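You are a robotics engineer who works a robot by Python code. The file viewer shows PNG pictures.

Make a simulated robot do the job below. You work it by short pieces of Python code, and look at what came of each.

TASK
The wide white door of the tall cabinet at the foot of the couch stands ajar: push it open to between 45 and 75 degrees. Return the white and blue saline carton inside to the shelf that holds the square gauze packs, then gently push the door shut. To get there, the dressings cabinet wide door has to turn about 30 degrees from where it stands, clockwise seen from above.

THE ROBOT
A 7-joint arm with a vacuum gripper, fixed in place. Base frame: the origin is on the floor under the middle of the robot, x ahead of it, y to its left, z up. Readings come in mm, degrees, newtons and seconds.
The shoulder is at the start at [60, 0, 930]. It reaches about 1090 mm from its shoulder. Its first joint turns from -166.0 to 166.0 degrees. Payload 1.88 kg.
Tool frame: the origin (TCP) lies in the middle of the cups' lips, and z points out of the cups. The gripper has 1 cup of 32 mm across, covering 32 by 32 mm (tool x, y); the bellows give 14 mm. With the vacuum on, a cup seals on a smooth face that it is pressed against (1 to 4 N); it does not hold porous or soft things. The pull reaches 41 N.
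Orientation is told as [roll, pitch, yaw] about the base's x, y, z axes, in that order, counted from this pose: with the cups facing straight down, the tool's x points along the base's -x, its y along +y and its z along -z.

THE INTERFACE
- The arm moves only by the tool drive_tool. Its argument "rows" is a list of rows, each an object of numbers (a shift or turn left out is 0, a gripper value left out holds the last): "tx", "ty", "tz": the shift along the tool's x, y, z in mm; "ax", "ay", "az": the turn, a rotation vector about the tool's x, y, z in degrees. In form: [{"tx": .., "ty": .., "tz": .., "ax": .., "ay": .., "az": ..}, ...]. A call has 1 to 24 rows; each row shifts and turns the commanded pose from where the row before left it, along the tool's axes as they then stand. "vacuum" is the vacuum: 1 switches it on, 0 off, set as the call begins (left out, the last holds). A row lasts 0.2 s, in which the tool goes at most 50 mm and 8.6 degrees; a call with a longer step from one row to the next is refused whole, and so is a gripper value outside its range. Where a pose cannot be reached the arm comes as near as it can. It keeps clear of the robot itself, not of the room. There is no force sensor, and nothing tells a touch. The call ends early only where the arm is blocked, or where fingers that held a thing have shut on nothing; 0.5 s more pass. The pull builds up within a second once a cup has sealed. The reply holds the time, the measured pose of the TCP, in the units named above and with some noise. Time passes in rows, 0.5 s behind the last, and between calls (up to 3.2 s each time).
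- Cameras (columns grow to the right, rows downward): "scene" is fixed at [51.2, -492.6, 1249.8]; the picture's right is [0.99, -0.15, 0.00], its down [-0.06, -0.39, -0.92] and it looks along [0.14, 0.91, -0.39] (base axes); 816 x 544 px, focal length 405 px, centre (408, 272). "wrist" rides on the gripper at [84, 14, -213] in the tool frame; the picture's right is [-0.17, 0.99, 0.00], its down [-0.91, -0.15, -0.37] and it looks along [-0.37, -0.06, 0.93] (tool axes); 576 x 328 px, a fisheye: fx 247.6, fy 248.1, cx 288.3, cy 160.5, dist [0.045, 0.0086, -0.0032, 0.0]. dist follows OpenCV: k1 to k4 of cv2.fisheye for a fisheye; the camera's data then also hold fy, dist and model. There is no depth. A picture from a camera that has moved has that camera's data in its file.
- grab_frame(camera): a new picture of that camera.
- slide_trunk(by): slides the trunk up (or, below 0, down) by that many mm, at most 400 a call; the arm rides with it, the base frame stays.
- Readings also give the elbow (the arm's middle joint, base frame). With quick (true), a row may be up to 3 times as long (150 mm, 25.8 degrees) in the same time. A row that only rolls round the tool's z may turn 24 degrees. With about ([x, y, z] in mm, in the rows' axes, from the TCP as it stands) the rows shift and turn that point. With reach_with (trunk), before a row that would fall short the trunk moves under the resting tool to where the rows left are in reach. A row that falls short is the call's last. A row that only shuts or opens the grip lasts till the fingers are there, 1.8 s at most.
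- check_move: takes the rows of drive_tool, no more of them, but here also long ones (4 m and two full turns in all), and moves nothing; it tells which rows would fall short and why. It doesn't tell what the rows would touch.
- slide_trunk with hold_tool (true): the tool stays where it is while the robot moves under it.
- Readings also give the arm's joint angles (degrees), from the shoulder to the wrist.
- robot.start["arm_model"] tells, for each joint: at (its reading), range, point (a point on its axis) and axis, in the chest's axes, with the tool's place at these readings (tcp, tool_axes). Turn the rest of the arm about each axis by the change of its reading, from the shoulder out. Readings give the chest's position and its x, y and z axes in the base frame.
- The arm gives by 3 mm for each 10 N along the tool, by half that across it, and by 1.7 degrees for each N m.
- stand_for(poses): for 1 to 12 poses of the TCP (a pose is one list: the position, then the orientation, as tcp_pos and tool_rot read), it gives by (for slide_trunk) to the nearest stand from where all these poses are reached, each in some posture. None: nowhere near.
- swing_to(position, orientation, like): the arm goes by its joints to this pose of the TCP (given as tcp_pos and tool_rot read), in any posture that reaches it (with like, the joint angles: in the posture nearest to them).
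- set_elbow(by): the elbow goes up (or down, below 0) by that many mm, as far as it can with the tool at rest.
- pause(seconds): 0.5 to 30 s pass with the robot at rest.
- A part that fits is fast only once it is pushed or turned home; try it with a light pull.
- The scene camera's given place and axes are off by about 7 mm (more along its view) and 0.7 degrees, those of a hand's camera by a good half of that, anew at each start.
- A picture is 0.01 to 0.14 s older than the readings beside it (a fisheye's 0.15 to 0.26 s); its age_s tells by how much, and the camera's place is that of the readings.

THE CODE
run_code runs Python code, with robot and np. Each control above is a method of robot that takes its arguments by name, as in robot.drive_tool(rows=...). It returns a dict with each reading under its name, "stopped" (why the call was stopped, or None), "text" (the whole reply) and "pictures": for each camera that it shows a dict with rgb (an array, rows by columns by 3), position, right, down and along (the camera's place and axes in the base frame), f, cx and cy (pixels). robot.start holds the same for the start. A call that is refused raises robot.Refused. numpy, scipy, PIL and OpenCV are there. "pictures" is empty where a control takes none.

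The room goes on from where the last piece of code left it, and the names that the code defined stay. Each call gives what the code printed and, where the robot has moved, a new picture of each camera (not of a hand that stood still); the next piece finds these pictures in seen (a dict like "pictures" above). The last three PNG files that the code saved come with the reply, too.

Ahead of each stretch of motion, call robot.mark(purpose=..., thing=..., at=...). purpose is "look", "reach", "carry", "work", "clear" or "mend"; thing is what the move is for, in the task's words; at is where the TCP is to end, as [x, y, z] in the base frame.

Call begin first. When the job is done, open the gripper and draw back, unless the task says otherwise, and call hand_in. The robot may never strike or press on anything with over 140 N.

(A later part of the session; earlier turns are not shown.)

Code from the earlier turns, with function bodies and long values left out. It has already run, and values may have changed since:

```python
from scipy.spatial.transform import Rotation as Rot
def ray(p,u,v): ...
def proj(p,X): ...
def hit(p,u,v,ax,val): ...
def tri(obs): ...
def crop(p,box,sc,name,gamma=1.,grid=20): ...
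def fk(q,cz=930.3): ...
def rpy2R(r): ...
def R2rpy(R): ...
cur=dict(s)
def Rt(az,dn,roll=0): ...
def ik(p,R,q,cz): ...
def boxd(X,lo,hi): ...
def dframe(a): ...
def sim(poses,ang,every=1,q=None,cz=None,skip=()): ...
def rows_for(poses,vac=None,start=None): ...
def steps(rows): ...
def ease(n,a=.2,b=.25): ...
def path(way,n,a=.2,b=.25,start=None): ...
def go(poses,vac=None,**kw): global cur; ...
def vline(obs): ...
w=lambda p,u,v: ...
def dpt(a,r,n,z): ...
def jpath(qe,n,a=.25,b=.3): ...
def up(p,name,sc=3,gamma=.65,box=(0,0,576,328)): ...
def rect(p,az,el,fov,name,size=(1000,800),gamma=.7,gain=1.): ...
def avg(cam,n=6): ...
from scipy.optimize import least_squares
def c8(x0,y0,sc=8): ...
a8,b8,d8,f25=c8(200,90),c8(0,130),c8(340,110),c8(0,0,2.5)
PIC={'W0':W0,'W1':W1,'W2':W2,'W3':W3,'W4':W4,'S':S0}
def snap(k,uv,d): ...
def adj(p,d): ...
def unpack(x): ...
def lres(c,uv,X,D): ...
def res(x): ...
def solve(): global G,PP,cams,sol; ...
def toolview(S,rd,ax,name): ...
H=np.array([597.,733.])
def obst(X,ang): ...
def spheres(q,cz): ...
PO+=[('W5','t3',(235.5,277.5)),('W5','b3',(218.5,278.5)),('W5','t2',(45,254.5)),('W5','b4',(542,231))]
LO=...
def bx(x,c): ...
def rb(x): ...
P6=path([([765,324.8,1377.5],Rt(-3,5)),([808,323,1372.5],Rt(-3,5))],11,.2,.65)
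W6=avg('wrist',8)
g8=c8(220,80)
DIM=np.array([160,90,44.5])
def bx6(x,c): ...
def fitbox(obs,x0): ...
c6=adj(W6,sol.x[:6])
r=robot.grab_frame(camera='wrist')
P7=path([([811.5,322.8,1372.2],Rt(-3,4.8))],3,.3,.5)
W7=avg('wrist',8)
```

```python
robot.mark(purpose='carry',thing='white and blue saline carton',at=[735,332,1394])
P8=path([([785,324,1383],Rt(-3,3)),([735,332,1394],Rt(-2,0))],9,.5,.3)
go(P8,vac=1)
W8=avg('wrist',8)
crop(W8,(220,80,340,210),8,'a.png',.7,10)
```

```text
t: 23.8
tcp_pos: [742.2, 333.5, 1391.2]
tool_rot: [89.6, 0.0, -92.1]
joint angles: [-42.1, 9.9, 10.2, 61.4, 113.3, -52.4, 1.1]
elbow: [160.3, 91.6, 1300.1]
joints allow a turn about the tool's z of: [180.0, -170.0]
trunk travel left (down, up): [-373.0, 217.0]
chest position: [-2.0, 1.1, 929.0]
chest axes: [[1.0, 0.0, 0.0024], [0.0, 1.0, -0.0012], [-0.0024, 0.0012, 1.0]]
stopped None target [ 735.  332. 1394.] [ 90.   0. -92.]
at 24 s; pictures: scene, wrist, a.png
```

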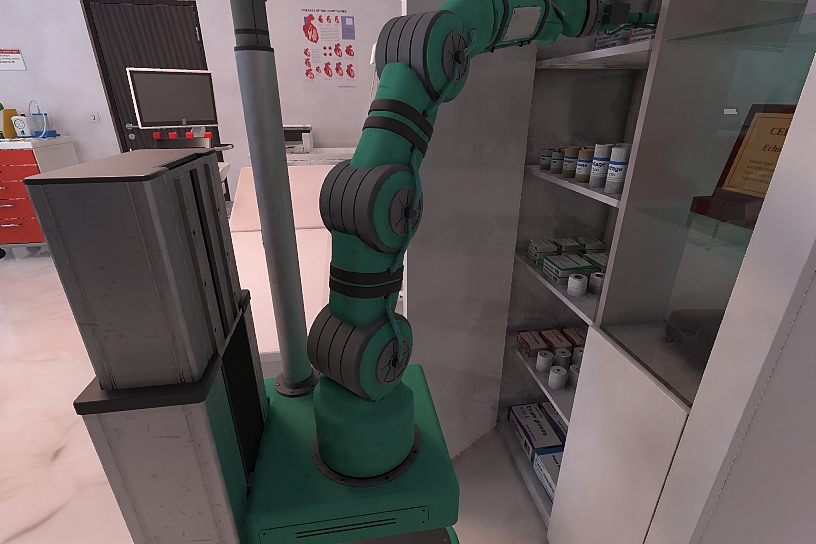

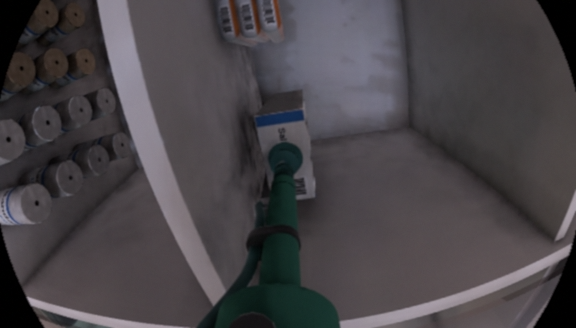

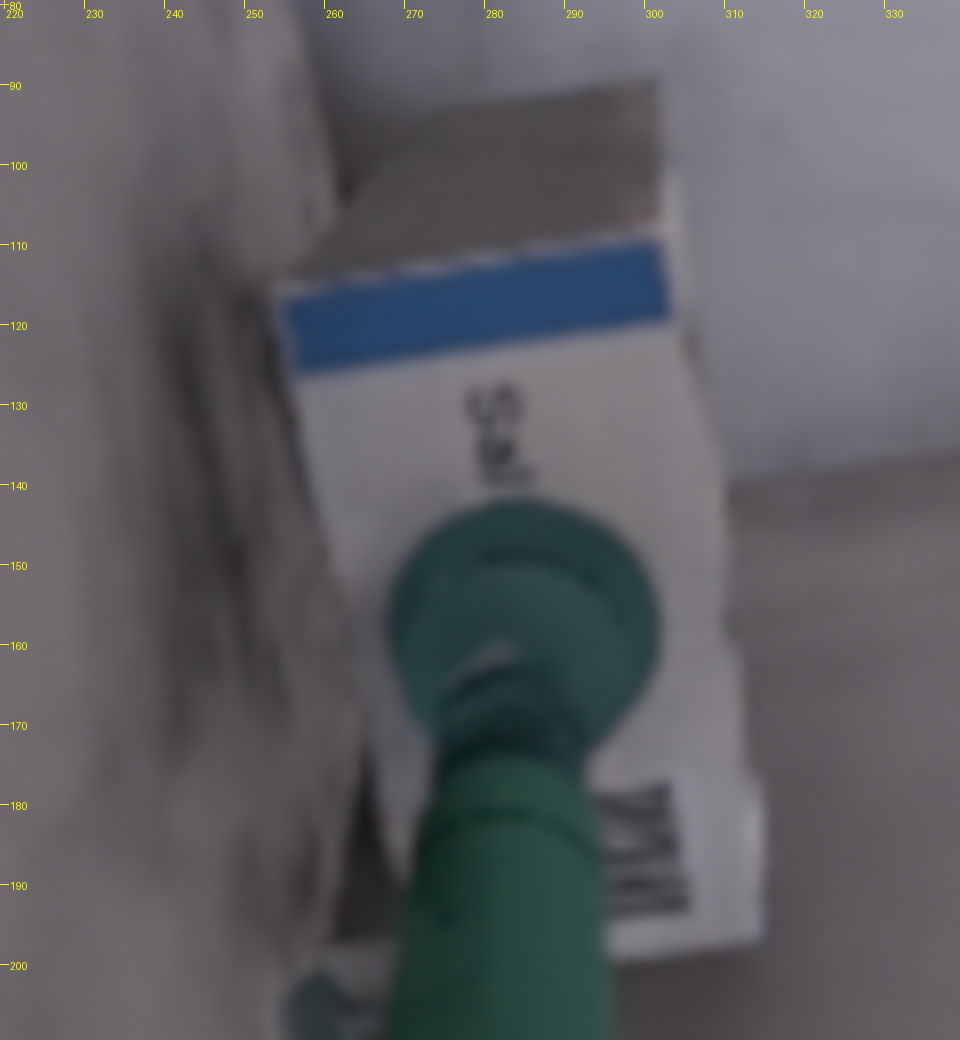

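```python
c8_=adj(W8,sol.x[:6])
xb8=fitbox([(c8_,(0,1,0),g8(275,285)),(c8_,(0,1,1),g8(660,228)),(c8_,(1,1,1),g8(662,75)),(c8_,(0,-1,1),g8(766,940))],[743,333,1392,0,0,-3])
p8,R8=np.array(cur['tcp_pos']),rpy2R(cur['tool_rot'])
CT=[R8.T@(bx6(xb8,(i,j,k))-p8) for i in(0,.25,.5,.75,1) for j in(-1,1) for k in(0,1)];print(np.array(CT)[[0,1,2,3,-4,-3,-2,-1]])
sph0=spheres;ob0=obst;HOLD=True
def spheres(q,cz):
    S=sph0(q,cz)
    if HOLD:
        p,R,_=fk(q,cz);S+=[('carton',p+R@c,0) for c in CT]
    return S
def obst(X,ang):
    o=ob0(X,ang);o['tape']=boxd(X,[643,413,744],[830,730,800]);o['platform']=boxd(X,[-100,-160,600],[215,160,760]);return o
print('platform',hit(cams['S'],423,366,2,757),hit(cams['S'],461,490,2,757),hit(cams['W0'],*f25(412,330),2,757))
way=[([600,334,1396],Rt(2,2)),([480,328,1396],Rt(10,3)),([428,326,1370],Rt(14,3)),([416,326,1280],Rt(15,3)),([416,326,1080],Rt(15,3)),([418,326,930],Rt(13,3)),([445,326,850],Rt(8,3))]
P9=path(way,24,.17,.17);q9=sim(P9,58);print(steps(rows_for(P9)),robot.check_move(rows=rows_for(P9))['text'])
P10=path([([550,335,808],Rt(3,3)),([665,339,780],Rt(0,3))],10,start=P9[-1]);sim(P10,58,q=q9)
```

```text
box [ 742.6  331.1 1392.1    0.1   -2.6   -1.8] res [-0.5  0.4  0.6 -0.2  0.1  0.1 -0.2 -0.3]
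[[-47.3 -21.4   1.8]
 [-47.4  23.   -0.5]
 [ 42.7 -21.2   1.4]
 [ 42.6  23.2  -0.9]
 [-46.6 -12.9 161.6]
 [-46.7  31.5 159.3]
 [ 43.4 -12.7 161.2]
 [ 43.3  31.7 158.8]]
platform [181.4 161.6 757. ] [ 181.9 -121.   757. ] [178.4 193.6 757. ]
0 [ 737.  334. 1391.] [-43.   9.  11.  62. 113. -53.   2.] err0 [(18, 'carton', 'right'), (18, 'carton', 'right')]
1 [ 721.  334. 1391.] [-44.   7.  11.  65. 113. -54.   3.] err0 [(20, 'carton', 'right'), (20, 'carton', 'right')]
2 [ 695.  334. 1392.] [-46.   3.  12.  68. 113. -55.   4.] err0 [(20, 'carton', 'sh1350'), (21, 'carton', 'sh1350')]
3 [ 659.  335. 1393.] [-49.  -2.  13.  72. 113. -58.   5.] err0 [(21, 'carton', 'sh1350'), (21, 'carton', 'sh1350')]
4 [ 616.  334. 1395.] [-53.  -7.  13.  77. 114. -61.   6.] err0 [(24, 'carton', 'right'), (24, 'carton', 'right')]
5 [ 574.  333. 1398.] [-57. -12.  14.  81. 116. -63.   6.] err0 [(25, 'carton', 'right'), (25, 'carton', 'right')]
6 [ 532.  331. 1401.] [-61. -17.  14.  85. 117. -65.   6.] err0 [(30, 'carton', 'right'), (30, 'carton', 'right')]
7 [ 490.  328. 1398.] [-66. -22.  14.  89. 118. -67.   6.] err0 [(27, 'carton', 'sh1350'), (27, 'carton', 'sh1350')]
8 [ 447.  327. 1385.] [-71. -27.  15.  95. 118. -70.   8.] err0 [(18, 'carton', 'sh1350'), (35, 'carton', 'sh1350')]
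9 [ 420.  326. 1356.] [-76. -32.  17. 100. 116. -72.  13.] err0 [(39, 'carton', 'sh1350'), (49, 'carton', 'sh1350')]
10 [ 414.  326. 1314.] [-77. -35.  19. 106. 113. -72.  19.] err0 [(45, 'carton', 'sh1350'), (61, 'carton', 'sh1350')]
11 [ 417.  326. 1268.] [-76. -37.  23. 111. 110. -72.  26.] err0 [(60, 'carton', 'sh1350'), (66, 'carton', 'right')]
12 [ 419.  326. 1223.] [-76. -38.  26. 115. 106. -72.  33.] err0 [(65, 'carton', 'right'), (65, 'carton', 'right')]
13 [ 420.  326. 1181.] [-76. -39.  30. 118. 103. -72.  40.] err0 [(64, 'carton', 'right'), (64, 'carton', 'right')]
14 [ 419.  326. 1140.] [-76. -39.  33. 121. 100. -74.  48.] err0 [(65, 'carton', 'right'), (65, 'carton', 'right')]
15 [ 417.  326. 1098.] [-76. -39.  38. 123.  98. -76.  55.] err0 [(50, 'carton', 'sh1048'), (65, 'carton', 'right')]
16 [ 414.  326. 1056.] [-77. -38.  42. 125.  96. -78.  64.] err0 [(44, 'carton', 'sh1048'), (54, 'carton', 'sh1048')]
17 [ 412.  326. 1014.] [-77. -36.  47. 125.  95. -81.  72.] err0 [(47, 'carton', 'sh1048'), (62, 'carton', 'sh1048')]
18 [413. 326. 971.] [-77. -33.  53. 123.  94. -85.  80.] err0 [(60, 'carton', 'sh1048'), (66, 'carton', 'right')]
19 [418. 326. 929.] [-77. -29.  59. 120.  95. -89.  88.] err0 [(60, 'carton', 'right'), (60, 'carton', 'right')]
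20 [428. 326. 894.] [-76. -24.  64. 115.  96. -92.  93.] err0 [(51, 'carton', 'right'), (51, 'carton', 'right')]
21 [437. 326. 869.] [-75. -20.  67. 110.  96. -93.  97.] err0 [(44, 'carton', 'right'), (44, 'carton', 'right')]
22 [443. 326. 855.] [-74. -18.  69. 108.  97. -94.  98.] err0 [(40, 'carton', 'right'), (40, 'carton', 'right')]
23 [445. 326. 850.] [-74. -17.  69. 107.  97. -94.  99.] err0 [(39, 'carton', 'right'), (39, 'carton', 'right')]
(np.float64(46.599844956823624), np.float64(3.258748839662241)) every row is in reach
0 [452. 327. 847.] [-73. -16.  69. 106.  96. -94.  99.] err0 [(39, 'carton', 'right'), (39, 'carton', 'right')]
1 [472. 329. 838.] [-70. -13.  70. 103.  93. -93.  99.] err0 [(33, 'carton', 'tape'), (36, 'carton', 'right')]
2 [500. 331. 827.] [-66.  -9.  70.  98.  91. -92.  99.] err0 [(25, 'carton', 'tape'), (33, 'carton', 'right')]
3 [527. 333. 816.] [-63.  -5.  70.  94.  88. -91.  99.] err0 [(25, 'carton', 'tape'), (28, 'carton', 'tape')]
4 [555. 335. 806.] [-59.  -1.  70.  90.  86. -90.  98.] err0 [(26, 'carton', 'tape'), (29, 'carton', 'right')]
5 [584. 337. 798.] [-56.   3.  69.  86.  83. -88.  97.] err0 [(27, 'carton', 'tape'), (28, 'carton', 'right')]
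6 [613. 338. 791.] [-53.   7.  68.  82.  81. -87.  96.] err0 [(25, 'carton', 'sh745'), (25, 'carton', 'sh745')]
7 [642. 338. 785.] [-51.  11.  66.  78.  78. -85.  95.] err0 [(18, 'carton', 'sh745'), (18, 'carton', 'sh745')]
8 [659. 339. 781.] [-49.  13.  65.  76.  77. -84.  94.] err0 [(15, 'carton', 'sh745'), (15, 'carton', 'sh745')]
9 [665. 339. 780.] [-49.  14.  65.  75.  77. -83.  93.] err0 [(13, 'carton', 'sh745'), (14, 'carton', 'sh745')]
at 24 s; pictures: scene, wrist
```

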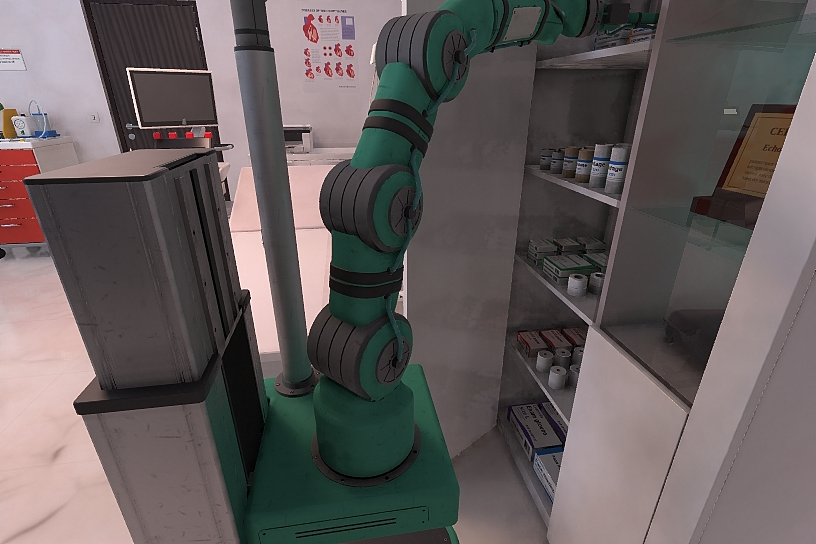

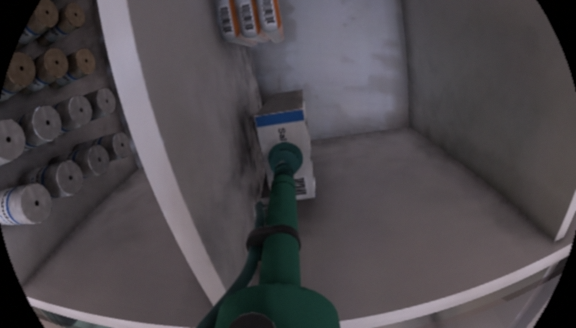

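```python
way=[([600,335,1403],Rt(2,2)),([480,329,1404],Rt(10,3)),([426,326,1376],Rt(14,3)),([416,326,1280],Rt(15,3)),([416,326,1080],Rt(15,3)),([418,326,930],Rt(13,3)),([445,324,850],Rt(8,3))]
P9=path(way,24,.15,.15);print(steps(rows_for(P9)))
robot.mark(purpose='carry',thing='white and blue saline carton',at=[665,339,766])
go(P9,vac=1)
S9=avg('scene',3);W9=avg('wrist',8)
crop(W9,(0,0,576,328),2.5,'a.png',.7);crop(S9,(480,210,640,350),6,'b.png',.6,10)
```

```text
(np.float64(45.99823321607038), np.float64(3.1492859508148827))
t: 29.3
tcp_pos: [446.3, 323.5, 849.4]
tool_rot: [87.1, 0.0, -82.0]
joint angles: [-72.8, -20.1, 71.2, 106.5, 95.3, -93.0, 97.2]
elbow: [94.2, 105.9, 1207.0]
joints allow a turn about the tool's z of: [80.0, -290.0]
trunk travel left (down, up): [-373.0, 217.0]
chest position: [-1.5, 0.9, 925.1]
chest axes: [[1.0, 0.0, 0.002], [0.0, 1.0, -0.0006], [-0.002, 0.0006, 1.0]]
stopped None target [445. 324. 850.] [ 87.   0. -82.]
at 29 s; pictures: scene, wrist, a.png, b.png
```

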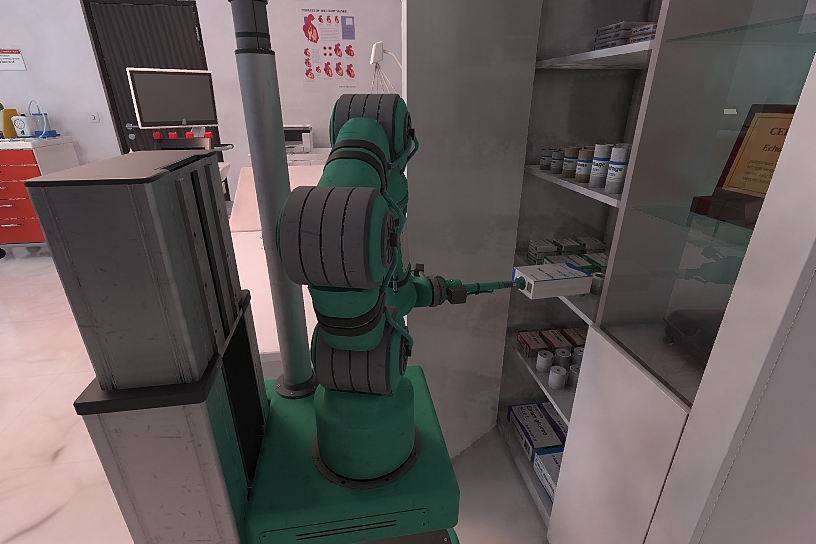

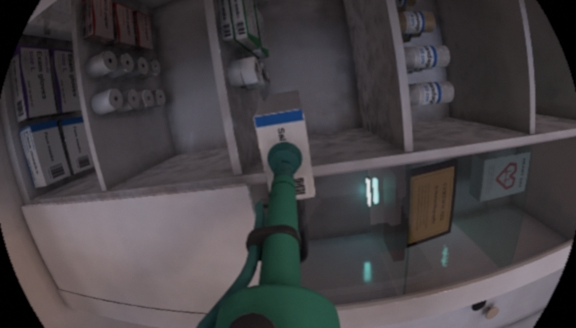

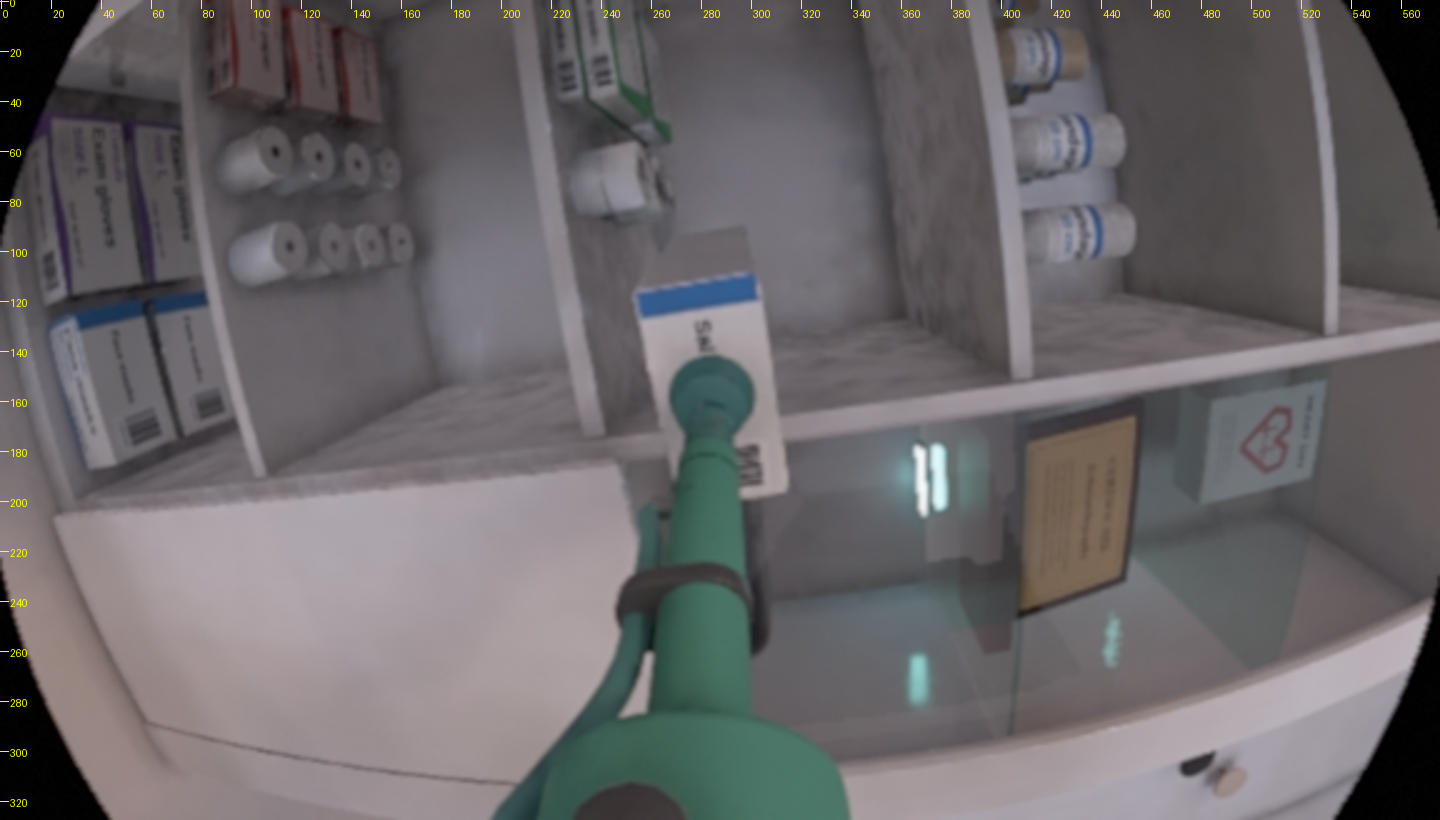

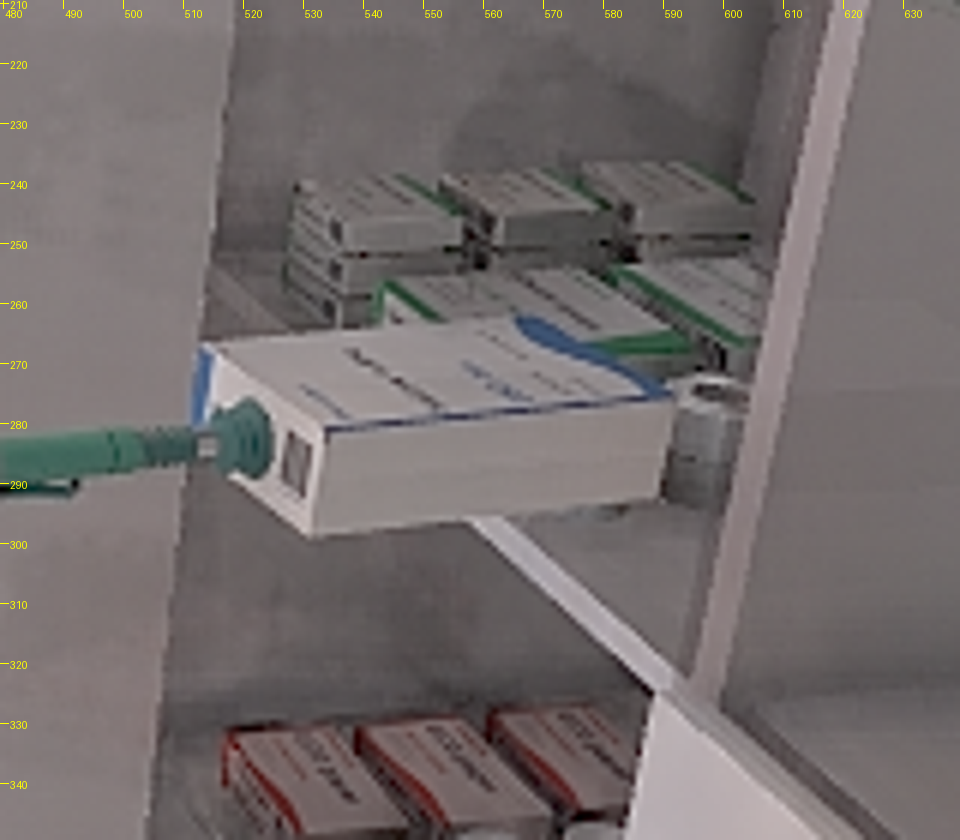

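```python
LO=[o for i,o in enumerate(LO) if abs(sol.fun[2*len(PO)+i])<3]
PIC['W9']=W9;h6=c8(480,210,6)
PO+=[('W9','t1',f25(605,434)),('W9','b1',f25(585,437)),('W9','t2',f25(1032,376)),('W9','b2',f25(1011,379)),('W9','t3',f25(1338,332)),('W9','ld',f25(620,463)),('W9','ldb',f25(54,518))]
for n,L,d in[('t1',[f25(540,60),f25(569,230),f25(596,385)],(1,0)),('b1',[f25(520,60),f25(548,230),f25(575,385)],(1,0)),('b2',[f25(985,100),f25(1007,300)],(1,0)),('t2',[f25(1029,300)],(1,0)),('dl',[f25(900,398),f25(1200,356)],(0,1))]:
    LO+=[('W9',n,snap('W9',uv,d)) for uv in L]
solve();lab=[(k,n) for k,n,uv in PO for _ in(0,1)]+[(k,n,'L') for k,n,uv in LO]
print([(lab[i] if i<len(lab) else i-len(lab),round(v,1)) for i,v in enumerate(sol.fun) if abs(v)>2])
cw,cs_=cams['W9'],cams['S']
obs=[(cw,(0,1,0),f25(634,289)),(cw,(0,1,1),f25(755,271)),(cw,(1,1,1),f25(745,226)),(cw,(0,-1,1),f25(789,493)),
(cs_,(0,-1,1),h6(328,430)),(cs_,(0,-1,0),h6(312,540)),(cs_,(1,-1,1),h6(675,397)),(cs_,(1,-1,0),h6(657,498)),(cs_,(0,1,1),h6(202,343)),(cs_,(1,1,1),h6(540,315))]
def rr(x):
    global DIM
    DIM=x[6:];return np.concatenate([proj(c,bx6(x,k))-uv for c,k,uv in obs])
r=least_squares(rr,[446,322,850,0,0,8,160,90,44.5]);print(r.x,r.fun);xb9=r.x;DIM=r.x[6:]
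print('tape right edge',hit(cw,*f25(615,216),0,665))
```

```text
wrist [3.01, 3.45, -1.54, 0.16, -0.03, -0.16] scene [2.32, -3.1, -4.02, -0.32, -0.05, 0.11]
{'xs': (np.float64(626.7), np.float64(1.0)), 'yaw': (np.float64(0.0), np.float64(0.3)), 'yd': (np.float64(263.3), np.float64(0.9)), 'rec': (np.float64(10.7), np.float64(0.5)), 'td': (np.float64(18.4), np.float64(0.4)), 'th': (np.float64(15.9), np.float64(0.2)), 'z1': (np.float64(747.8), np.float64(1.4)), 'z2': (np.float64(1048.9), np.float64(0.8)), 'z3': (np.float64(1349.5), np.float64(0.8)), 'z4': (np.float64(1641.6), np.float64(1.6))}
{'ld': array([595. , 251.5, 763.3]), 'r1': array([668.4, 438.8, 798.3]), 'r2': array([729.4, 437.8, 799.2]), 'df': array([356.6, 317. ,  19.7]), 'ldr': array([595.5, -42. , 764.3]), 'ldb': array([595.4, 251.8,  11.3])}
rms 0.6539536320008358 3.3339938360491637
[(('W1', 'r2'), np.float64(2.1)), (('W0', 'ldr'), np.float64(-2.4)), (('W1', 't1', 'L'), np.float64(-2.4)), (('S', 't1', 'L'), np.float64(-3.3))]
[448.3 320.4 850.9  -0.2   2.2   7.8 158.2  90.4  43.8] [ 0.   0.5  0.1 -0.5  0.3  0.1 -0.2 -0.2 -0.1  0.4 -0.4 -0.4  0.9  0.1
  0.1  0.2  0.2  0.1 -1.   0. ]
tape right edge [665.  412.6 773.2]
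at 29 s; pictures: none, as the robot has not moved
```

```python
SH=[45,445,748,1049,1349.5,1642]
p9,R9=np.array(cur['tcp_pos']),rpy2R(cur['tool_rot'])
CT=[R9.T@(bx6(xb9,(i,j,k))-p9) for i in(0,.25,.5,.75,1) for j in(-1,1) for k in(0,1)]
P10=path([([550,336,815],Rt(2.5,.5)),([640,341,790],Rt(0,0)),([666,341,778],Rt(0,0)),([670,341,768],Rt(0,0))],14,.15,.65)
sim(P10,58,1);print(steps(rows_for(P10)))
robot.mark(purpose='carry',thing='white and blue saline carton',at=[670,341,768])
go(P10,vac=1)
S10=avg('scene',3);W10=avg('wrist',8)
crop(W10,(220,80,340,210),8,'a.png',.7,10);crop(S10,(530,250,630,350),8,'b.png',.6,10)
```

```text
0 [453. 324. 847.] [-72. -19.  72. 105.  95. -94.  98.] err0 [(34, 'carton', 'right'), (34, 'carton', 'right')]
1 [473. 327. 841.] [-70. -16.  72. 102.  93. -93.  98.] err0 [(32, 'carton', 'right'), (33, 'carton', 'right')]
2 [500. 330. 831.] [-66. -12.  73.  96.  91. -93.  98.] err0 [(29, 'carton', 'right'), (29, 'carton', 'right')]
3 [527. 334. 822.] [-63.  -7.  73.  91.  89. -93.  98.] err0 [(27, 'carton', 'right'), (27, 'carton', 'right')]
4 [554. 336. 814.] [-60.  -3.  73.  87.  88. -93.  98.] err0 [(28, 'carton', 'right'), (28, 'carton', 'right')]
5 [579. 338. 806.] [-57.   1.  73.  83.  86. -92.  97.] err0 [(28, 'carton', 'right'), (28, 'carton', 'right')]
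6 [601. 340. 800.] [-55.   5.  72.  79.  84. -91.  97.] err0 [(29, 'carton', 'right'), (29, 'carton', 'right')]
7 [621. 341. 794.] [-53.   7.  71.  77.  82. -90.  96.] err0 [(26, 'carton', 'sh748'), (26, 'carton', 'sh748')]
8 [640. 341. 790.] [-51.  10.  70.  74.  80. -88.  95.] err0 [(22, 'carton', 'sh748'), (22, 'carton', 'sh748')]
9 [655. 341. 786.] [-50.  12.  69.  73.  78. -87.  95.] err0 [(18, 'carton', 'sh748'), (18, 'carton', 'sh748')]
10 [664. 341. 781.] [-49.  14.  69.  71.  77. -87.  95.] err0 [(12, 'carton', 'sh748'), (12, 'carton', 'sh748')]
11 [668. 341. 774.] [-49.  15.  69.  70.  77. -87.  95.] err0 [(6, 'carton', 'sh748'), (6, 'carton', 'sh748')]
12 [670. 341. 770.] [-48.  16.  69.  70.  77. -87.  95.] err0 [(1, 'carton', 'sh748'), (1, 'carton', 'sh748')]
13 [670. 341. 768.] [-48.  16.  69.  69.  77. -87.  95.] err0 [(0, 'carton', 'sh748'), (0, 'carton', 'sh748')]
(np.float64(29.141778686277885), np.float64(1.6587431989310462))
t: 32.4
tcp_pos: [668.9, 342.4, 771.8]
tool_rot: [90.0, -0.1, -90.0]
joint angles: [-48.3, 15.1, 69.4, 69.3, 76.5, -86.5, 95.0]
elbow: [231.7, 187.0, 1097.5]
joints allow a turn about the tool's z of: [80.0, -280.0]
trunk travel left (down, up): [-373.0, 217.0]
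chest position: [-1.1, 1.4, 925.4]
chest axes: [[1.0, 0.0, 0.0016], [0.0, 1.0, -0.001], [-0.0016, 0.001, 1.0]]
stopped None target [670. 341. 768.] [ 90.   0. -90.]
at 32 s; pictures: scene, wrist, a.png, b.png
```

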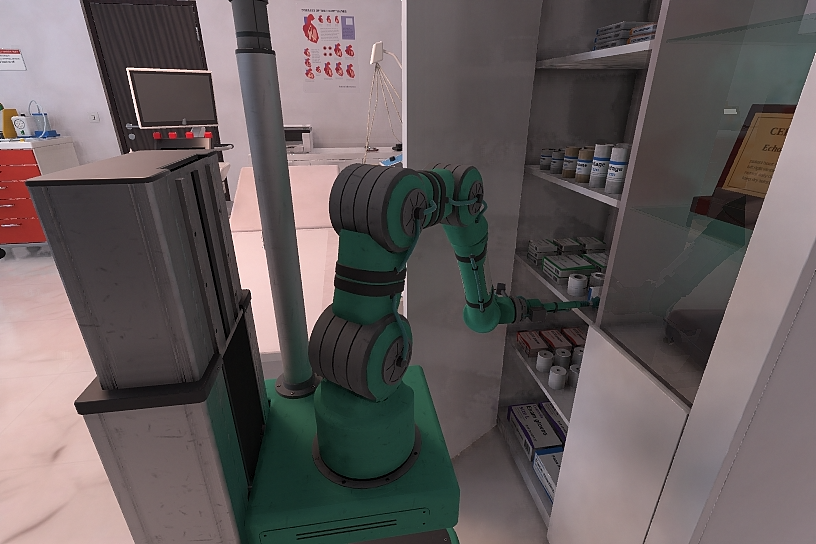

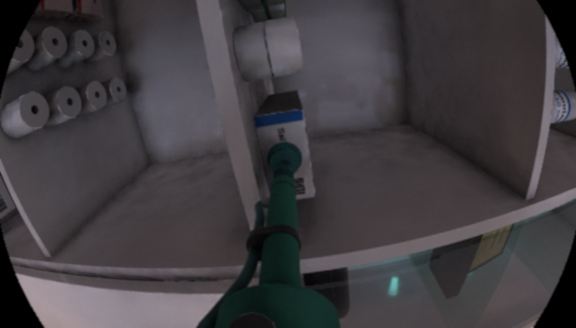

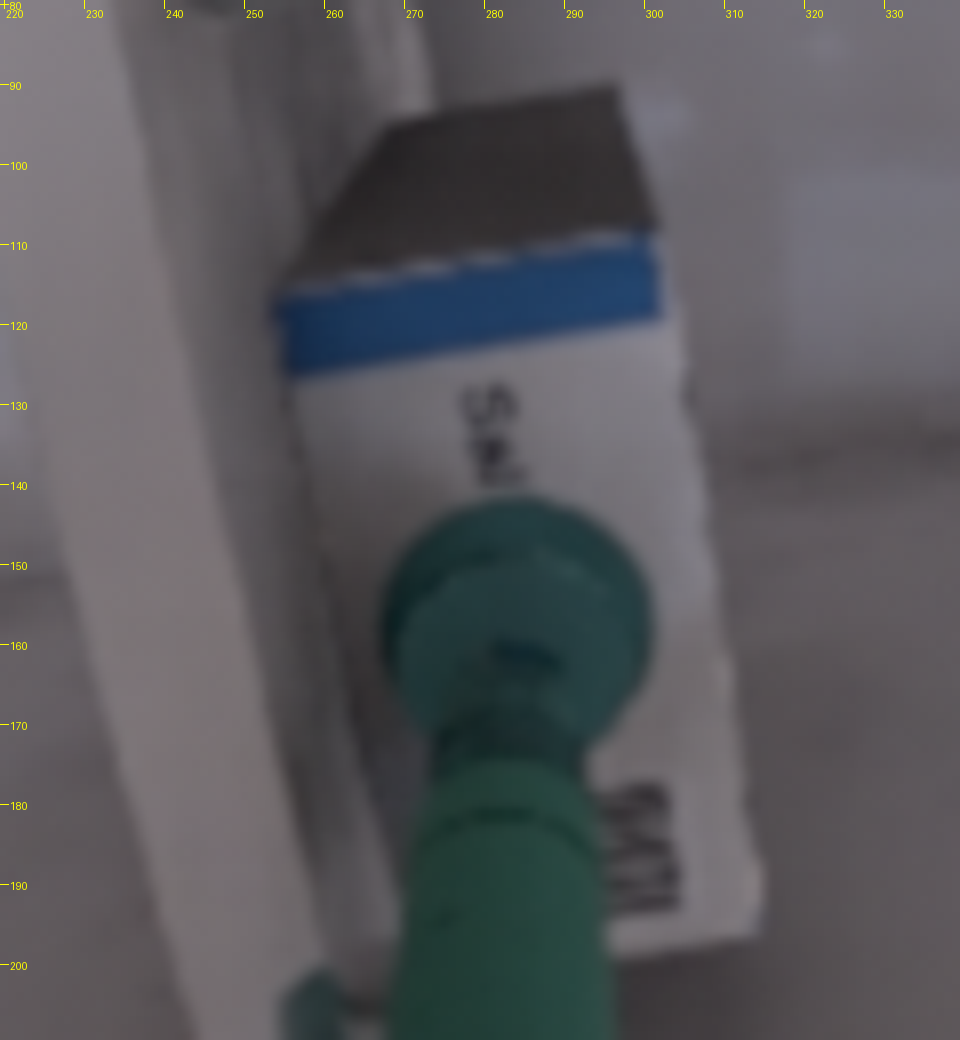

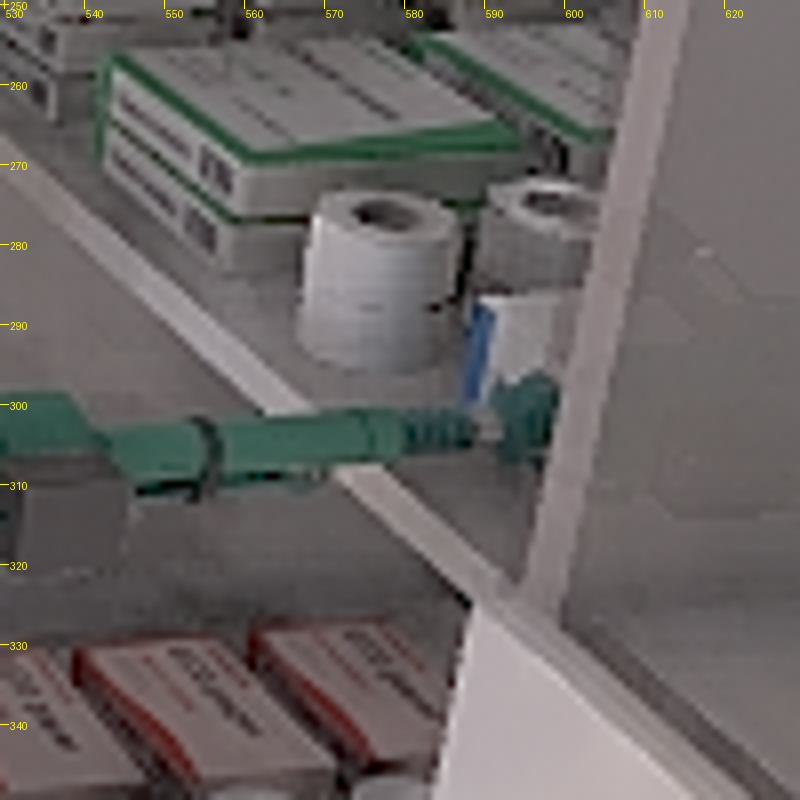

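```python
c10=adj(W10,sol.x[:6]);PIC['W10']=W10
xb10=fitbox([(c10,(0,1,0),g8(268,288)),(c10,(0,1,1),g8(654,224)),(c10,(1,1,1),g8(617,80)),(c10,(1,1,0),g8(387,123)),(c10,(0,-1,1),g8(762,937))],[670,340,772,0,0,0])
print([bx6(xb10,(i,j,0)) for i in(0,1) for j in(-1,1)])
for uv in[g8(118,40),g8(170,280),g8(240,600),g8(310,900)]:print(hit(c10,*snap('W10',uv,(1,0)),0,626.7))
for uv in[g8(88,650),g8(175,950)]:print(hit(c10,*snap('W10',uv,(1,0)),0,626.7))
del PIC['W10']
```

```text
box [670.6 339.9 771.1  -0.3  -0.2  -0. ] res [-0.2  0.2  0.2 -0.1  0.   0.3 -0.  -0.2 -0.  -0.1]
[array([670.7, 294.6, 749.4]), array([670.7, 385. , 748.9]), array([828.9, 294.5, 749.9]), array([828.9, 385. , 749.4])]
[626.7 416.9 748.4]
[626.7 395.1 748.4]
[626.7 364.3 748.7]
[626.7 332.1 748.3]
[626.7 361.8 732.8]
[626.7 328.5 732.8]
at 32 s; pictures: none, as the robot has not moved
```

```python
HOLD=False
print('mast',tri([(cams['S'],297,385),(cams['W0'],*f25(315,45))]),'couch corner',tri([(cams['W0'],*f25(818,55)),(cams['W2'],*f25(200,165))]))
X,rs=vline([w(cams['W2'],720,250),w(cams['W2'],1100,226),w(cams['W2'],400,297),(cams['S'],402.3,200)]);print('edge open',X,rs)
X0,rs=vline([w(cams['W1'],720,204),w(cams['W1'],1100,169),w(cams['W1'],400,262),(cams['S'],490+45/5-.5,570/5),w(cams['W0'],560,672),w(cams['W0'],650,378)]);print('edge start',X0,rs)
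print('hinge line',hit(*w(cams['W0'],1165,815),0,595.5),hit(*w(cams['W0'],1010,560),0,595.5))
print([(np.degrees(np.arctan2(*(H-x))),np.linalg.norm(H-x)) for x in(X,X0)])
way=[([600,340,781],Rt(0,2)),([410,308,845],Rt(3,20)),([225,365,890],Rt(0,42)),([135,475,900],Rt(-5,48)),([195,540,900],Rt(-5,45))]
P11=path(way,21,.2,.2);p0=(np.array(cur['tcp_pos']),rpy2R(cur['tool_rot']));P11=[p0]*3+P11
q11=sim(P11,58);print(steps(rows_for(P11)),robot.check_move(rows=rows_for(P11))['text'])
```

```text
mast (array([-65.4, 159.4, 743.9]), [0.6, 0.6]) couch corner (array([  8.8, 574.2, 535.9]), [3.3, 3.3])
edge open [187.3 482.7] [-0.1  0.7 -0.6 -0. ]
edge start [356.7 319.2] [ 0.8  0.5 -1.  -0.3 -0.2  0.3]
hinge line [595.5 734.4 991.6] [595.5 733.1 624.1]
[(np.float64(58.572824541239285), np.float64(480.0881396476508)), (np.float64(30.142458921562177), np.float64(478.5340784020055))]
0 [669. 342. 772.] [-49.  15.  69.  69.  77. -87.  95.] err0 [(8, 'cup', 'sh748'), (15, 'tube', 'sh748')]
1 [669. 342. 772.] [-49.  15.  69.  69.  77. -87.  95.] err0 [(8, 'cup', 'sh748'), (15, 'tube', 'sh748')]
2 [669. 342. 772.] [-49.  15.  69.  69.  77. -87.  95.] err0 [(8, 'cup', 'sh748'), (15, 'tube', 'sh748')]
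3 [664. 342. 772.] [-49.  14.  70.  70.  77. -87.  95.] err0 [(8, 'cup', 'sh748'), (15, 'tube', 'sh748')]
4 [649. 342. 774.] [-50.  13.  70.  72.  79. -88.  95.] err0 [(10, 'cup', 'sh748'), (22, 'tube', 'sh748')]
5 [624. 342. 777.] [-53.   9.  72.  75.  82. -89.  96.] err0 [(14, 'cup', 'sh748'), (42, 'tube', 'sh748')]
6 [590. 339. 783.] [-57.   4.  73.  79.  86. -89.  96.] err0 [(39, 'cup', 'sh748'), (65, 'cup', 'right')]
7 [550. 333. 794.] [-61.  -3.  73.  87.  90. -88.  95.] err0 [(73, 'wrist', 'door'), (78, 'cup', 'sh748')]
8 [511. 324. 807.] [-65. -10.  71.  95.  94. -85.  92.] err0 [(71, 'cam', 'door'), (78, 'wrist', 'door')]
9 [472. 316. 821.] [-70. -17.  68. 103.  99. -82.  87.] err0 [(62, 'cam', 'door'), (92, 'wrist', 'door')]
10 [434. 310. 836.] [-75. -23.  63. 109. 106. -78.  80.] err0 [(54, 'cam', 'door'), (109, 'wrist', 'door')]
11 [396. 308. 850.] [-80. -27.  58. 114. 114. -76.  73.] err0 [(55, 'cam', 'door'), (124, 'wrist', 'door')]
12 [358. 311. 862.] [-85. -29.  53. 116. 124. -77.  66.] err0 [(59, 'cam', 'door'), (131, 'flange', 'door')]
13 [320. 320. 872.] [-90. -29.  48. 115. 135. -79.  61.] err0 [(66, 'cam', 'door'), (129, 'body', 'door')]
14 [281. 335. 881.] [-94. -27.  45. 112. 144. -82.  59.] err0 [(76, 'cam', 'door'), (118, 'tube', 'door')]
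15 [241. 355. 888.] [-98. -23.  42. 107. 153. -86.  58.] err0 [(89, 'cam', 'door'), (97, 'tube', 'door')]
16 [199. 383. 893.] [-102.  -17.   40.  101.  160.  -90.   59.] err0 [(65, 'cup', 'door'), (76, 'tube', 'door')]
17 [162. 415. 897.] [-104.   -7.   31.   98.  164.  -93.   62.] err11 [(42, 'cup', 'door'), (66, 'tube', 'door')]
18 [138. 449. 899.] [-105.    7.   16.   99.  164.  -94.   63.] err32 [(30, 'cup', 'door'), (60, 'tube', 'door')]
19 [137. 482. 900.] [-104.   17.    5.   98.  164.  -95.   63.] err36 [(29, 'cup', 'door'), (60, 'tube', 'door')]
20 [156. 508. 900.] [-102.   22.    1.   97.  164.  -95.   61.] err22 [(31, 'cup', 'door'), (56, 'tube', 'door')]
21 [177. 526. 900.] [-100.   25.   -1.   95.  164.  -95.   59.] err8 [(34, 'cup', 'door'), (55, 'tube', 'door')]
22 [190. 536. 900.] [-99.  26.  -1.  93. 164. -94.  58.] err0 [(35, 'cup', 'door'), (57, 'tube', 'door')]
23 [195. 540. 900.] [-98.  27.  -1.  93. 164. -94.  58.] err0 [(36, 'cup', 'door'), (57, 'tube', 'door')]
(np.float64(49.781278468918416), np.float64(5.0161580916075605)) would fall short: row 19, 20 (row 19: joint 5 at its end (1 is at the shoulder); short by 28.0 mm and 1.0 degrees; another posture of the arm reaches the last pose; with reach_with the robot looks for a place from which the rows are in reach)
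at 32 s; pictures: scene, wrist
```

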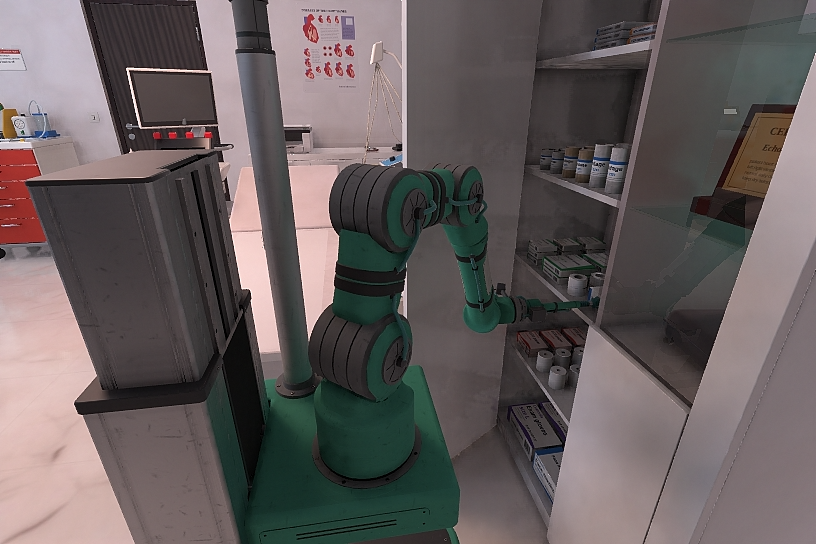

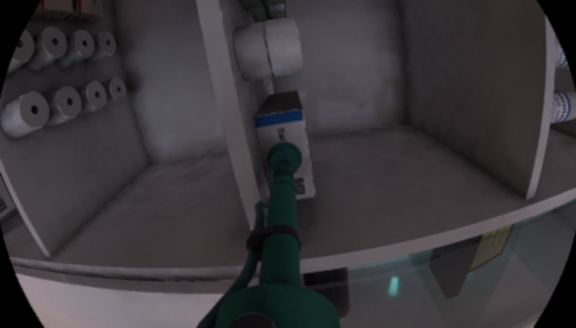

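```python
H=np.array([595.5,733.5]);DW=479
ob1=obst
def obst(X,ang):
    o=ob1(X,ang);o['mast']=np.linalg.norm(X[:2]-[-65,159])-27;o['couch']=boxd(X,[-700,560,0],[30,2500,620]);return o
for z in(820,880):
  for az in(0,20,40,60):
    for dn in(30,40,50):
        out=[]
        for xy in[(142,460),(150,515),(200,540)]:
            q,e=ik(np.r_[xy,z],Rt(az,dn),[-98,-15,42,105,150,-80,58],926)
            c=min((round(d-r),n,k) for n,X,r in spheres(q,926) if n!='cup' for k,d in obst(X,58.5).items() if k!='mast')
            out.append('q1 %.0f q5 %.0f q6 %.0f e%.0f %s'%(q[0],q[4],q[5],e,c[:2]))
        print(z,az,dn,' | '.join(out))
```

```text
820 0 30 q1 -112 q5 156 q6 -99 e0 (74, 'tube') | q1 -109 q5 155 q6 -99 e0 (69, 'tube') | q1 -103 q5 150 q6 -95 e0 (51, 'tube')
820 0 40 q1 -108 q5 158 q6 -90 e0 (70, 'tube') | q1 -106 q5 158 q6 -91 e0 (66, 'tube') | q1 -100 q5 154 q6 -87 e0 (49, 'tube')
820 0 50 q1 -104 q5 162 q6 -83 e0 (66, 'tube') | q1 -102 q5 162 q6 -84 e0 (61, 'tube') | q1 -96 q5 160 q6 -81 e0 (46, 'tube')
820 20 30 q1 -114 q5 136 q6 -82 e0 (76, 'tube') | q1 -111 q5 134 q6 -81 e0 (63, 'tube') | q1 -104 q5 128 q6 -76 e0 (40, 'tube')
820 20 40 q1 -110 q5 141 q6 -74 e0 (72, 'tube') | q1 -107 q5 140 q6 -73 e0 (60, 'tube') | q1 -100 q5 136 q6 -68 e0 (39, 'tube')
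820 20 50 q1 -105 q5 149 q6 -67 e0 (67, 'tube') | q1 -102 q5 149 q6 -67 e0 (56, 'tube') | q1 -95 q5 146 q6 -63 e0 (38, 'tube')
820 40 30 q1 -113 q5 114 q6 -66 e0 (76, 'tube') | q1 -108 q5 111 q6 -63 e0 (55, 'tube') | q1 -100 q5 103 q6 -57 e0 (28, 'tube')
820 40 40 q1 -107 q5 122 q6 -56 e0 (72, 'tube') | q1 -104 q5 121 q6 -53 e0 (53, 'tube') | q1 -96 q5 115 q6 -47 e0 (25, 'tube')
820 40 50 q1 -102 q5 136 q6 -49 e0 (67, 'tube') | q1 -99 q5 136 q6 -48 e0 (50, 'tube') | q1 -91 q5 134 q6 -43 e0 (22, 'tube')
820 60 30 q1 -102 q5 83 q6 -44 e0 (72, 'tube') | q1 -98 q5 78 q6 -41 e0 (45, 'tube') | q1 -89 q5 67 q6 -34 e0 (8, 'tube')
820 60 40 q1 -98 q5 99 q6 -32 e0 (69, 'tube') | q1 -95 q5 97 q6 -30 e0 (44, 'tube') | q1 -86 q5 90 q6 -23 e0 (5, 'tube')
820 60 50 q1 -93 q5 126 q6 -27 e0 (64, 'tube') | q1 -91 q5 126 q6 -26 e0 (42, 'tube') | q1 -84 q5 127 q6 -20 e0 (3, 'tube')
880 0 30 q1 -112 q5 159 q6 -104 e0 (74, 'tube') | q1 -109 q5 157 q6 -104 e0 (69, 'tube') | q1 -103 q5 152 q6 -99 e0 (51, 'tube')
880 0 40 q1 -108 q5 162 q6 -96 e0 (70, 'tube') | q1 -106 q5 161 q6 -97 e0 (66, 'tube') | q1 -100 q5 157 q6 -93 e0 (49, 'tube')
880 0 50 q1 -104 q5 164 q6 -89 e12 (60, 'tube') | q1 -102 q5 164 q6 -90 e13 (59, 'tube') | q1 -96 q5 164 q6 -87 e0 (46, 'tube')
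880 20 30 q1 -114 q5 140 q6 -86 e0 (76, 'tube') | q1 -111 q5 138 q6 -84 e0 (63, 'tube') | q1 -104 q5 133 q6 -79 e0 (40, 'tube')
880 20 40 q1 -110 q5 146 q6 -79 e0 (72, 'tube') | q1 -107 q5 145 q6 -78 e0 (60, 'tube') | q1 -100 q5 141 q6 -72 e0 (39, 'tube')
880 20 50 q1 -105 q5 154 q6 -74 e0 (67, 'tube') | q1 -102 q5 154 q6 -73 e0 (56, 'tube') | q1 -95 q5 152 q6 -69 e0 (38, 'tube')
880 40 30 q1 -113 q5 120 q6 -68 e0 (76, 'tube') | q1 -108 q5 117 q6 -64 e0 (55, 'tube') | q1 -100 q5 110 q6 -57 e0 (28, 'tube')
880 40 40 q1 -107 q5 130 q6 -60 e0 (72, 'tube') | q1 -104 q5 129 q6 -57 e0 (53, 'tube') | q1 -96 q5 124 q6 -50 e0 (25, 'tube')
880 40 50 q1 -102 q5 145 q6 -55 e0 (67, 'tube') | q1 -99 q5 144 q6 -54 e0 (50, 'tube') | q1 -92 q5 143 q6 -48 e0 (22, 'tube')
880 60 30 q1 -102 q5 94 q6 -42 e0 (72, 'tube') | q1 -98 q5 89 q6 -39 e0 (45, 'tube') | q1 -89 q5 79 q6 -30 e0 (8, 'tube')
880 60 40 q1 -98 q5 115 q6 -34 e0 (69, 'tube') | q1 -95 q5 113 q6 -31 e0 (44, 'tube') | q1 -86 q5 109 q6 -23 e0 (5, 'tube')
880 60 50 q1 -93 q5 143 q6 -34 e0 (64, 'tube') | q1 -91 q5 142 q6 -32 e0 (42, 'tube') | q1 -84 q5 146 q6 -27 e0 (3, 'tube')
at 32 s; pictures: none, as the robot has not moved
```

```python
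way=[([600,341,781],Rt(1,2)),([415,340,825],Rt(19,20)),([240,385,852],Rt(46,41)),([141,468,858],Rt(54,49)),([150,520,858],Rt(43,49)),([200,541,858],Rt(27,46))]
P11=[p0]*3+path(way,21,.17,.15)
q11=sim(P11,58.5);print(steps(rows_for(P11)),robot.check_move(rows=rows_for(P11))['text'])
def closepose(a,gap=0):
    t=np.clip((58.5-a)/52,0,1);R=Rt(27*(1-t),46*(1-t)**1.1);n=np.r_[dframe(a)[1],0]
    off=16*np.sqrt(max(0,1-(R[:,2]@n)**2))
    return dpt(a,432,-(off+gap),858+30*t),R
A12=[58.5-52*t for t in ease(24,.2,.3)]
P12=[closepose(a) for a in A12];sim(P12,A12,2,q=q11,skip=('cup',));print(steps(rows_for(P12,start=P11[-1])))
```

```text
0 [669. 342. 772.] [-49.  15.  69.  69.  77. -87.  95.] err0 [(8, 'cup', 'sh748'), (15, 'tube', 'sh748')]
1 [669. 342. 772.] [-49.  15.  69.  69.  77. -87.  95.] err0 [(8, 'cup', 'sh748'), (15, 'tube', 'sh748')]
2 [669. 342. 772.] [-49.  15.  69.  69.  77. -87.  95.] err0 [(8, 'cup', 'sh748'), (15, 'tube', 'sh748')]
3 [663. 342. 772.] [-49.  14.  70.  70.  77. -87.  95.] err0 [(8, 'cup', 'sh748'), (16, 'tube', 'sh748')]
4 [646. 342. 775.] [-51.  12.  71.  72.  79. -88.  96.] err0 [(11, 'cup', 'sh748'), (25, 'tube', 'sh748')]
5 [616. 341. 778.] [-54.   8.  72.  76.  82. -89.  96.] err0 [(18, 'cup', 'sh748'), (50, 'tube', 'sh748')]
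6 [575. 340. 786.] [-58.   1.  73.  83.  85. -88.  96.] err0 [(53, 'cup', 'sh748'), (72, 'cup', 'right')]
7 [533. 339. 795.] [-62.  -7.  73.  92.  85. -85.  95.] err0 [(85, 'cam', 'door'), (91, 'wrist', 'door')]
8 [491. 338. 805.] [-65. -15.  70. 102.  85. -79.  91.] err0 [(73, 'elbow', 'mast'), (77, 'cam', 'door')]
9 [450. 338. 816.] [-69. -23.  66. 111.  84. -72.  86.] err0 [(64, 'elbow', 'mast'), (75, 'cam', 'door')]
10 [412. 340. 826.] [-72. -29.  60. 120.  83. -64.  79.] err0 [(72, 'elbow', 'mast'), (88, 'cam', 'door')]
11 [375. 344. 834.] [-74. -33.  53. 127.  84. -55.  71.] err0 [(84, 'fore', 'mast'), (88, 'fore', 'mast')]
12 [339. 351. 840.] [-77. -35.  45. 133.  86. -47.  61.] err0 [(82, 'fore', 'mast'), (87, 'fore', 'mast')]
13 [302. 361. 846.] [-79. -34.  38. 137.  91. -40.  50.] err0 [(77, 'fore', 'mast'), (78, 'wrist', 'mast')]
14 [264. 374. 850.] [-83. -32.  30. 139.  98. -35.  38.] err0 [(67, 'wrist', 'mast'), (68, 'fore', 'mast')]
15 [224. 393. 853.] [-87. -28.  22. 141. 107. -32.  27.] err0 [(58, 'fore', 'mast'), (58, 'wrist', 'mast')]
16 [183. 416. 856.] [-91. -23.  17. 140. 116. -31.  17.] err0 [(41, 'cup', 'door'), (47, 'fore', 'mast')]
17 [152. 445. 857.] [-95. -17.  14. 136. 123. -32.  12.] err0 [(36, 'fore', 'mast'), (38, 'cup', 'door')]
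18 [139. 480. 858.] [-98. -10.  13. 129. 128. -37.  14.] err0 [(28, 'fore', 'mast'), (29, 'fore', 'mast')]
19 [147. 515. 858.] [-98.  -2.  13. 121. 132. -44.  21.] err0 [(19, 'fore', 'mast'), (36, 'cup', 'door')]
20 [166. 534. 858.] [-98.   3.  13. 115. 135. -50.  27.] err0 [(14, 'elbow', 'mast'), (29, 'fore', 'mast')]
21 [184. 540. 858.] [-97.   6.  13. 112. 135. -54.  32.] err0 [(6, 'elbow', 'mast'), (34, 'cup', 'door')]
22 [196. 541. 858.] [-97.   7.  13. 111. 136. -57.  34.] err0 [(3, 'elbow', 'mast'), (29, 'cup', 'door')]
23 [200. 541. 858.] [-96.   8.  13. 110. 136. -58.  35.] err0 [(3, 'elbow', 'mast'), (27, 'cup', 'door')]
(np.float64(46.780366661666946), np.float64(7.7298357679836895)) every row is in reach
0 [220. 519. 858.] [-94.   4.  13. 114. 134. -55.  35.] err0 [(9, 'tube', 'door'), (10, 'tube', 'door')]
2 [229. 504. 860.] [-94.   2.  15. 116. 131. -57.  40.] err0 [(11, 'tube', 'door'), (14, 'tube', 'door')]
4 [250. 474. 862.] [-94.  -1.  17. 120. 125. -60.  49.] err0 [(15, 'tube', 'door'), (22, 'tube', 'door')]
6 [278. 440. 866.] [-94.  -4.  20. 124. 119. -64.  59.] err0 [(20, 'tube', 'door'), (32, 'tube', 'door')]
8 [310. 409. 869.] [-91.  -6.  23. 128. 114. -69.  68.] err0 [(24, 'tube', 'door'), (37, 'elbow', 'mast')]
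10 [346. 381. 872.] [-88.  -6.  26. 129. 109. -74.  77.] err0 [(28, 'tube', 'door'), (38, 'elbow', 'mast')]
12 [384. 357. 876.] [-83.  -6.  29. 130. 104. -79.  84.] err0 [(31, 'tube', 'door'), (40, 'elbow', 'mast')]
14 [425. 336. 879.] [-77.  -4.  32. 128.  99. -84.  91.] err0 [(33, 'tube', 'door'), (47, 'elbow', 'mast')]
16 [468. 321. 882.] [-70.  -1.  35. 125.  95. -89.  97.] err0 [(34, 'tube', 'door'), (63, 'elbow', 'mast')]
18 [505. 311. 885.] [-65.   3.  37. 121.  92. -93. 100.] err0 [(34, 'tube', 'door'), (66, 'tube', 'door')]
20 [531. 306. 887.] [-61.   5.  37. 118.  91. -96. 102.] err0 [(33, 'tube', 'door'), (66, 'tube', 'door')]
22 [543. 305. 888.] [-60.   7.  38. 117.  90. -96. 103.] err0 [(33, 'tube', 'door'), (65, 'tube', 'door')]
23 [545. 304. 888.] [-60.   7.  38. 116.  90. -97. 103.] err0 [(33, 'tube', 'door'), (65, 'tube', 'door')]
(np.float64(29.375918521809663), np.float64(3.13847303636657))
at 32 s; pictures: scene, wrist
```

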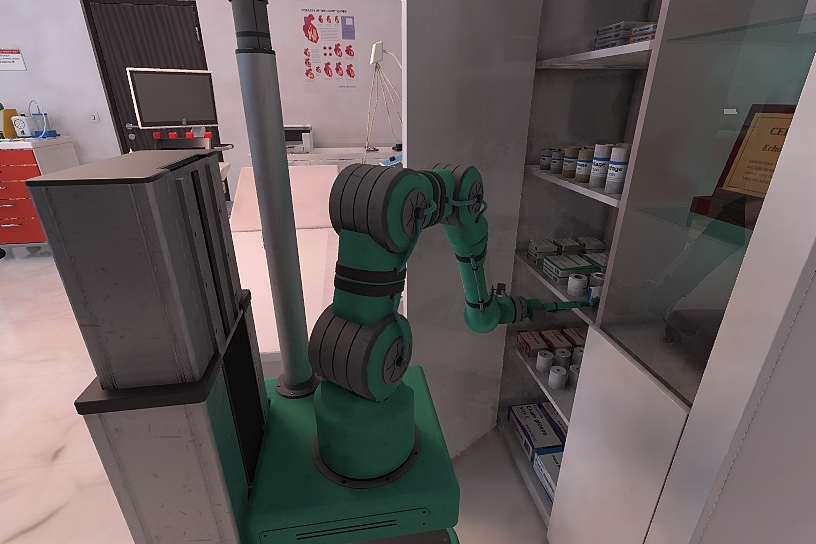

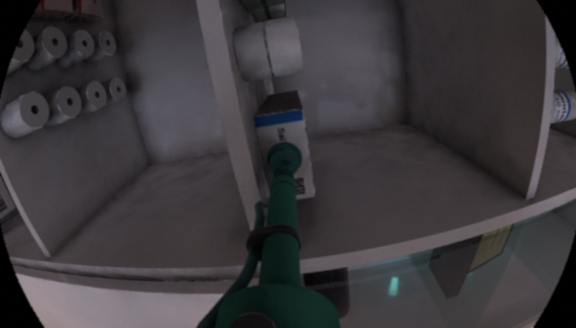

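```python
robot.mark(purpose='clear',thing='white and blue saline carton',at=[595,341,785])
go([p0]*3+path([([595,341,785],Rt(1,2))],5,.55,.3),vac=0)
S11=avg('scene',3);W11=avg('wrist',6)
B11=rect(adj(W11,sol.x[:6]),-12,-3,65,'a.png',(1100,700),gain=1.3)
```

```text
t: 35.6
tcp_pos: [595.2, 342.1, 782.3]
tool_rot: [88.1, 0.0, -89.1]
joint angles: [-55.8, 4.4, 73.0, 79.0, 84.1, -89.1, 96.5]
elbow: [185.2, 177.0, 1127.4]
joints allow a turn about the tool's z of: [80.0, -280.0]
trunk travel left (down, up): [-373.0, 217.0]
chest position: [-0.7, 0.5, 925.8]
chest axes: [[1.0, 0.0, -0.0001], [0.0, 1.0, -0.001], [0.0001, 0.001, 1.0]]
stopped None target [595. 341. 785.] [ 88.   0. -89.]
at 36 s; pictures: scene, wrist, a.png
```

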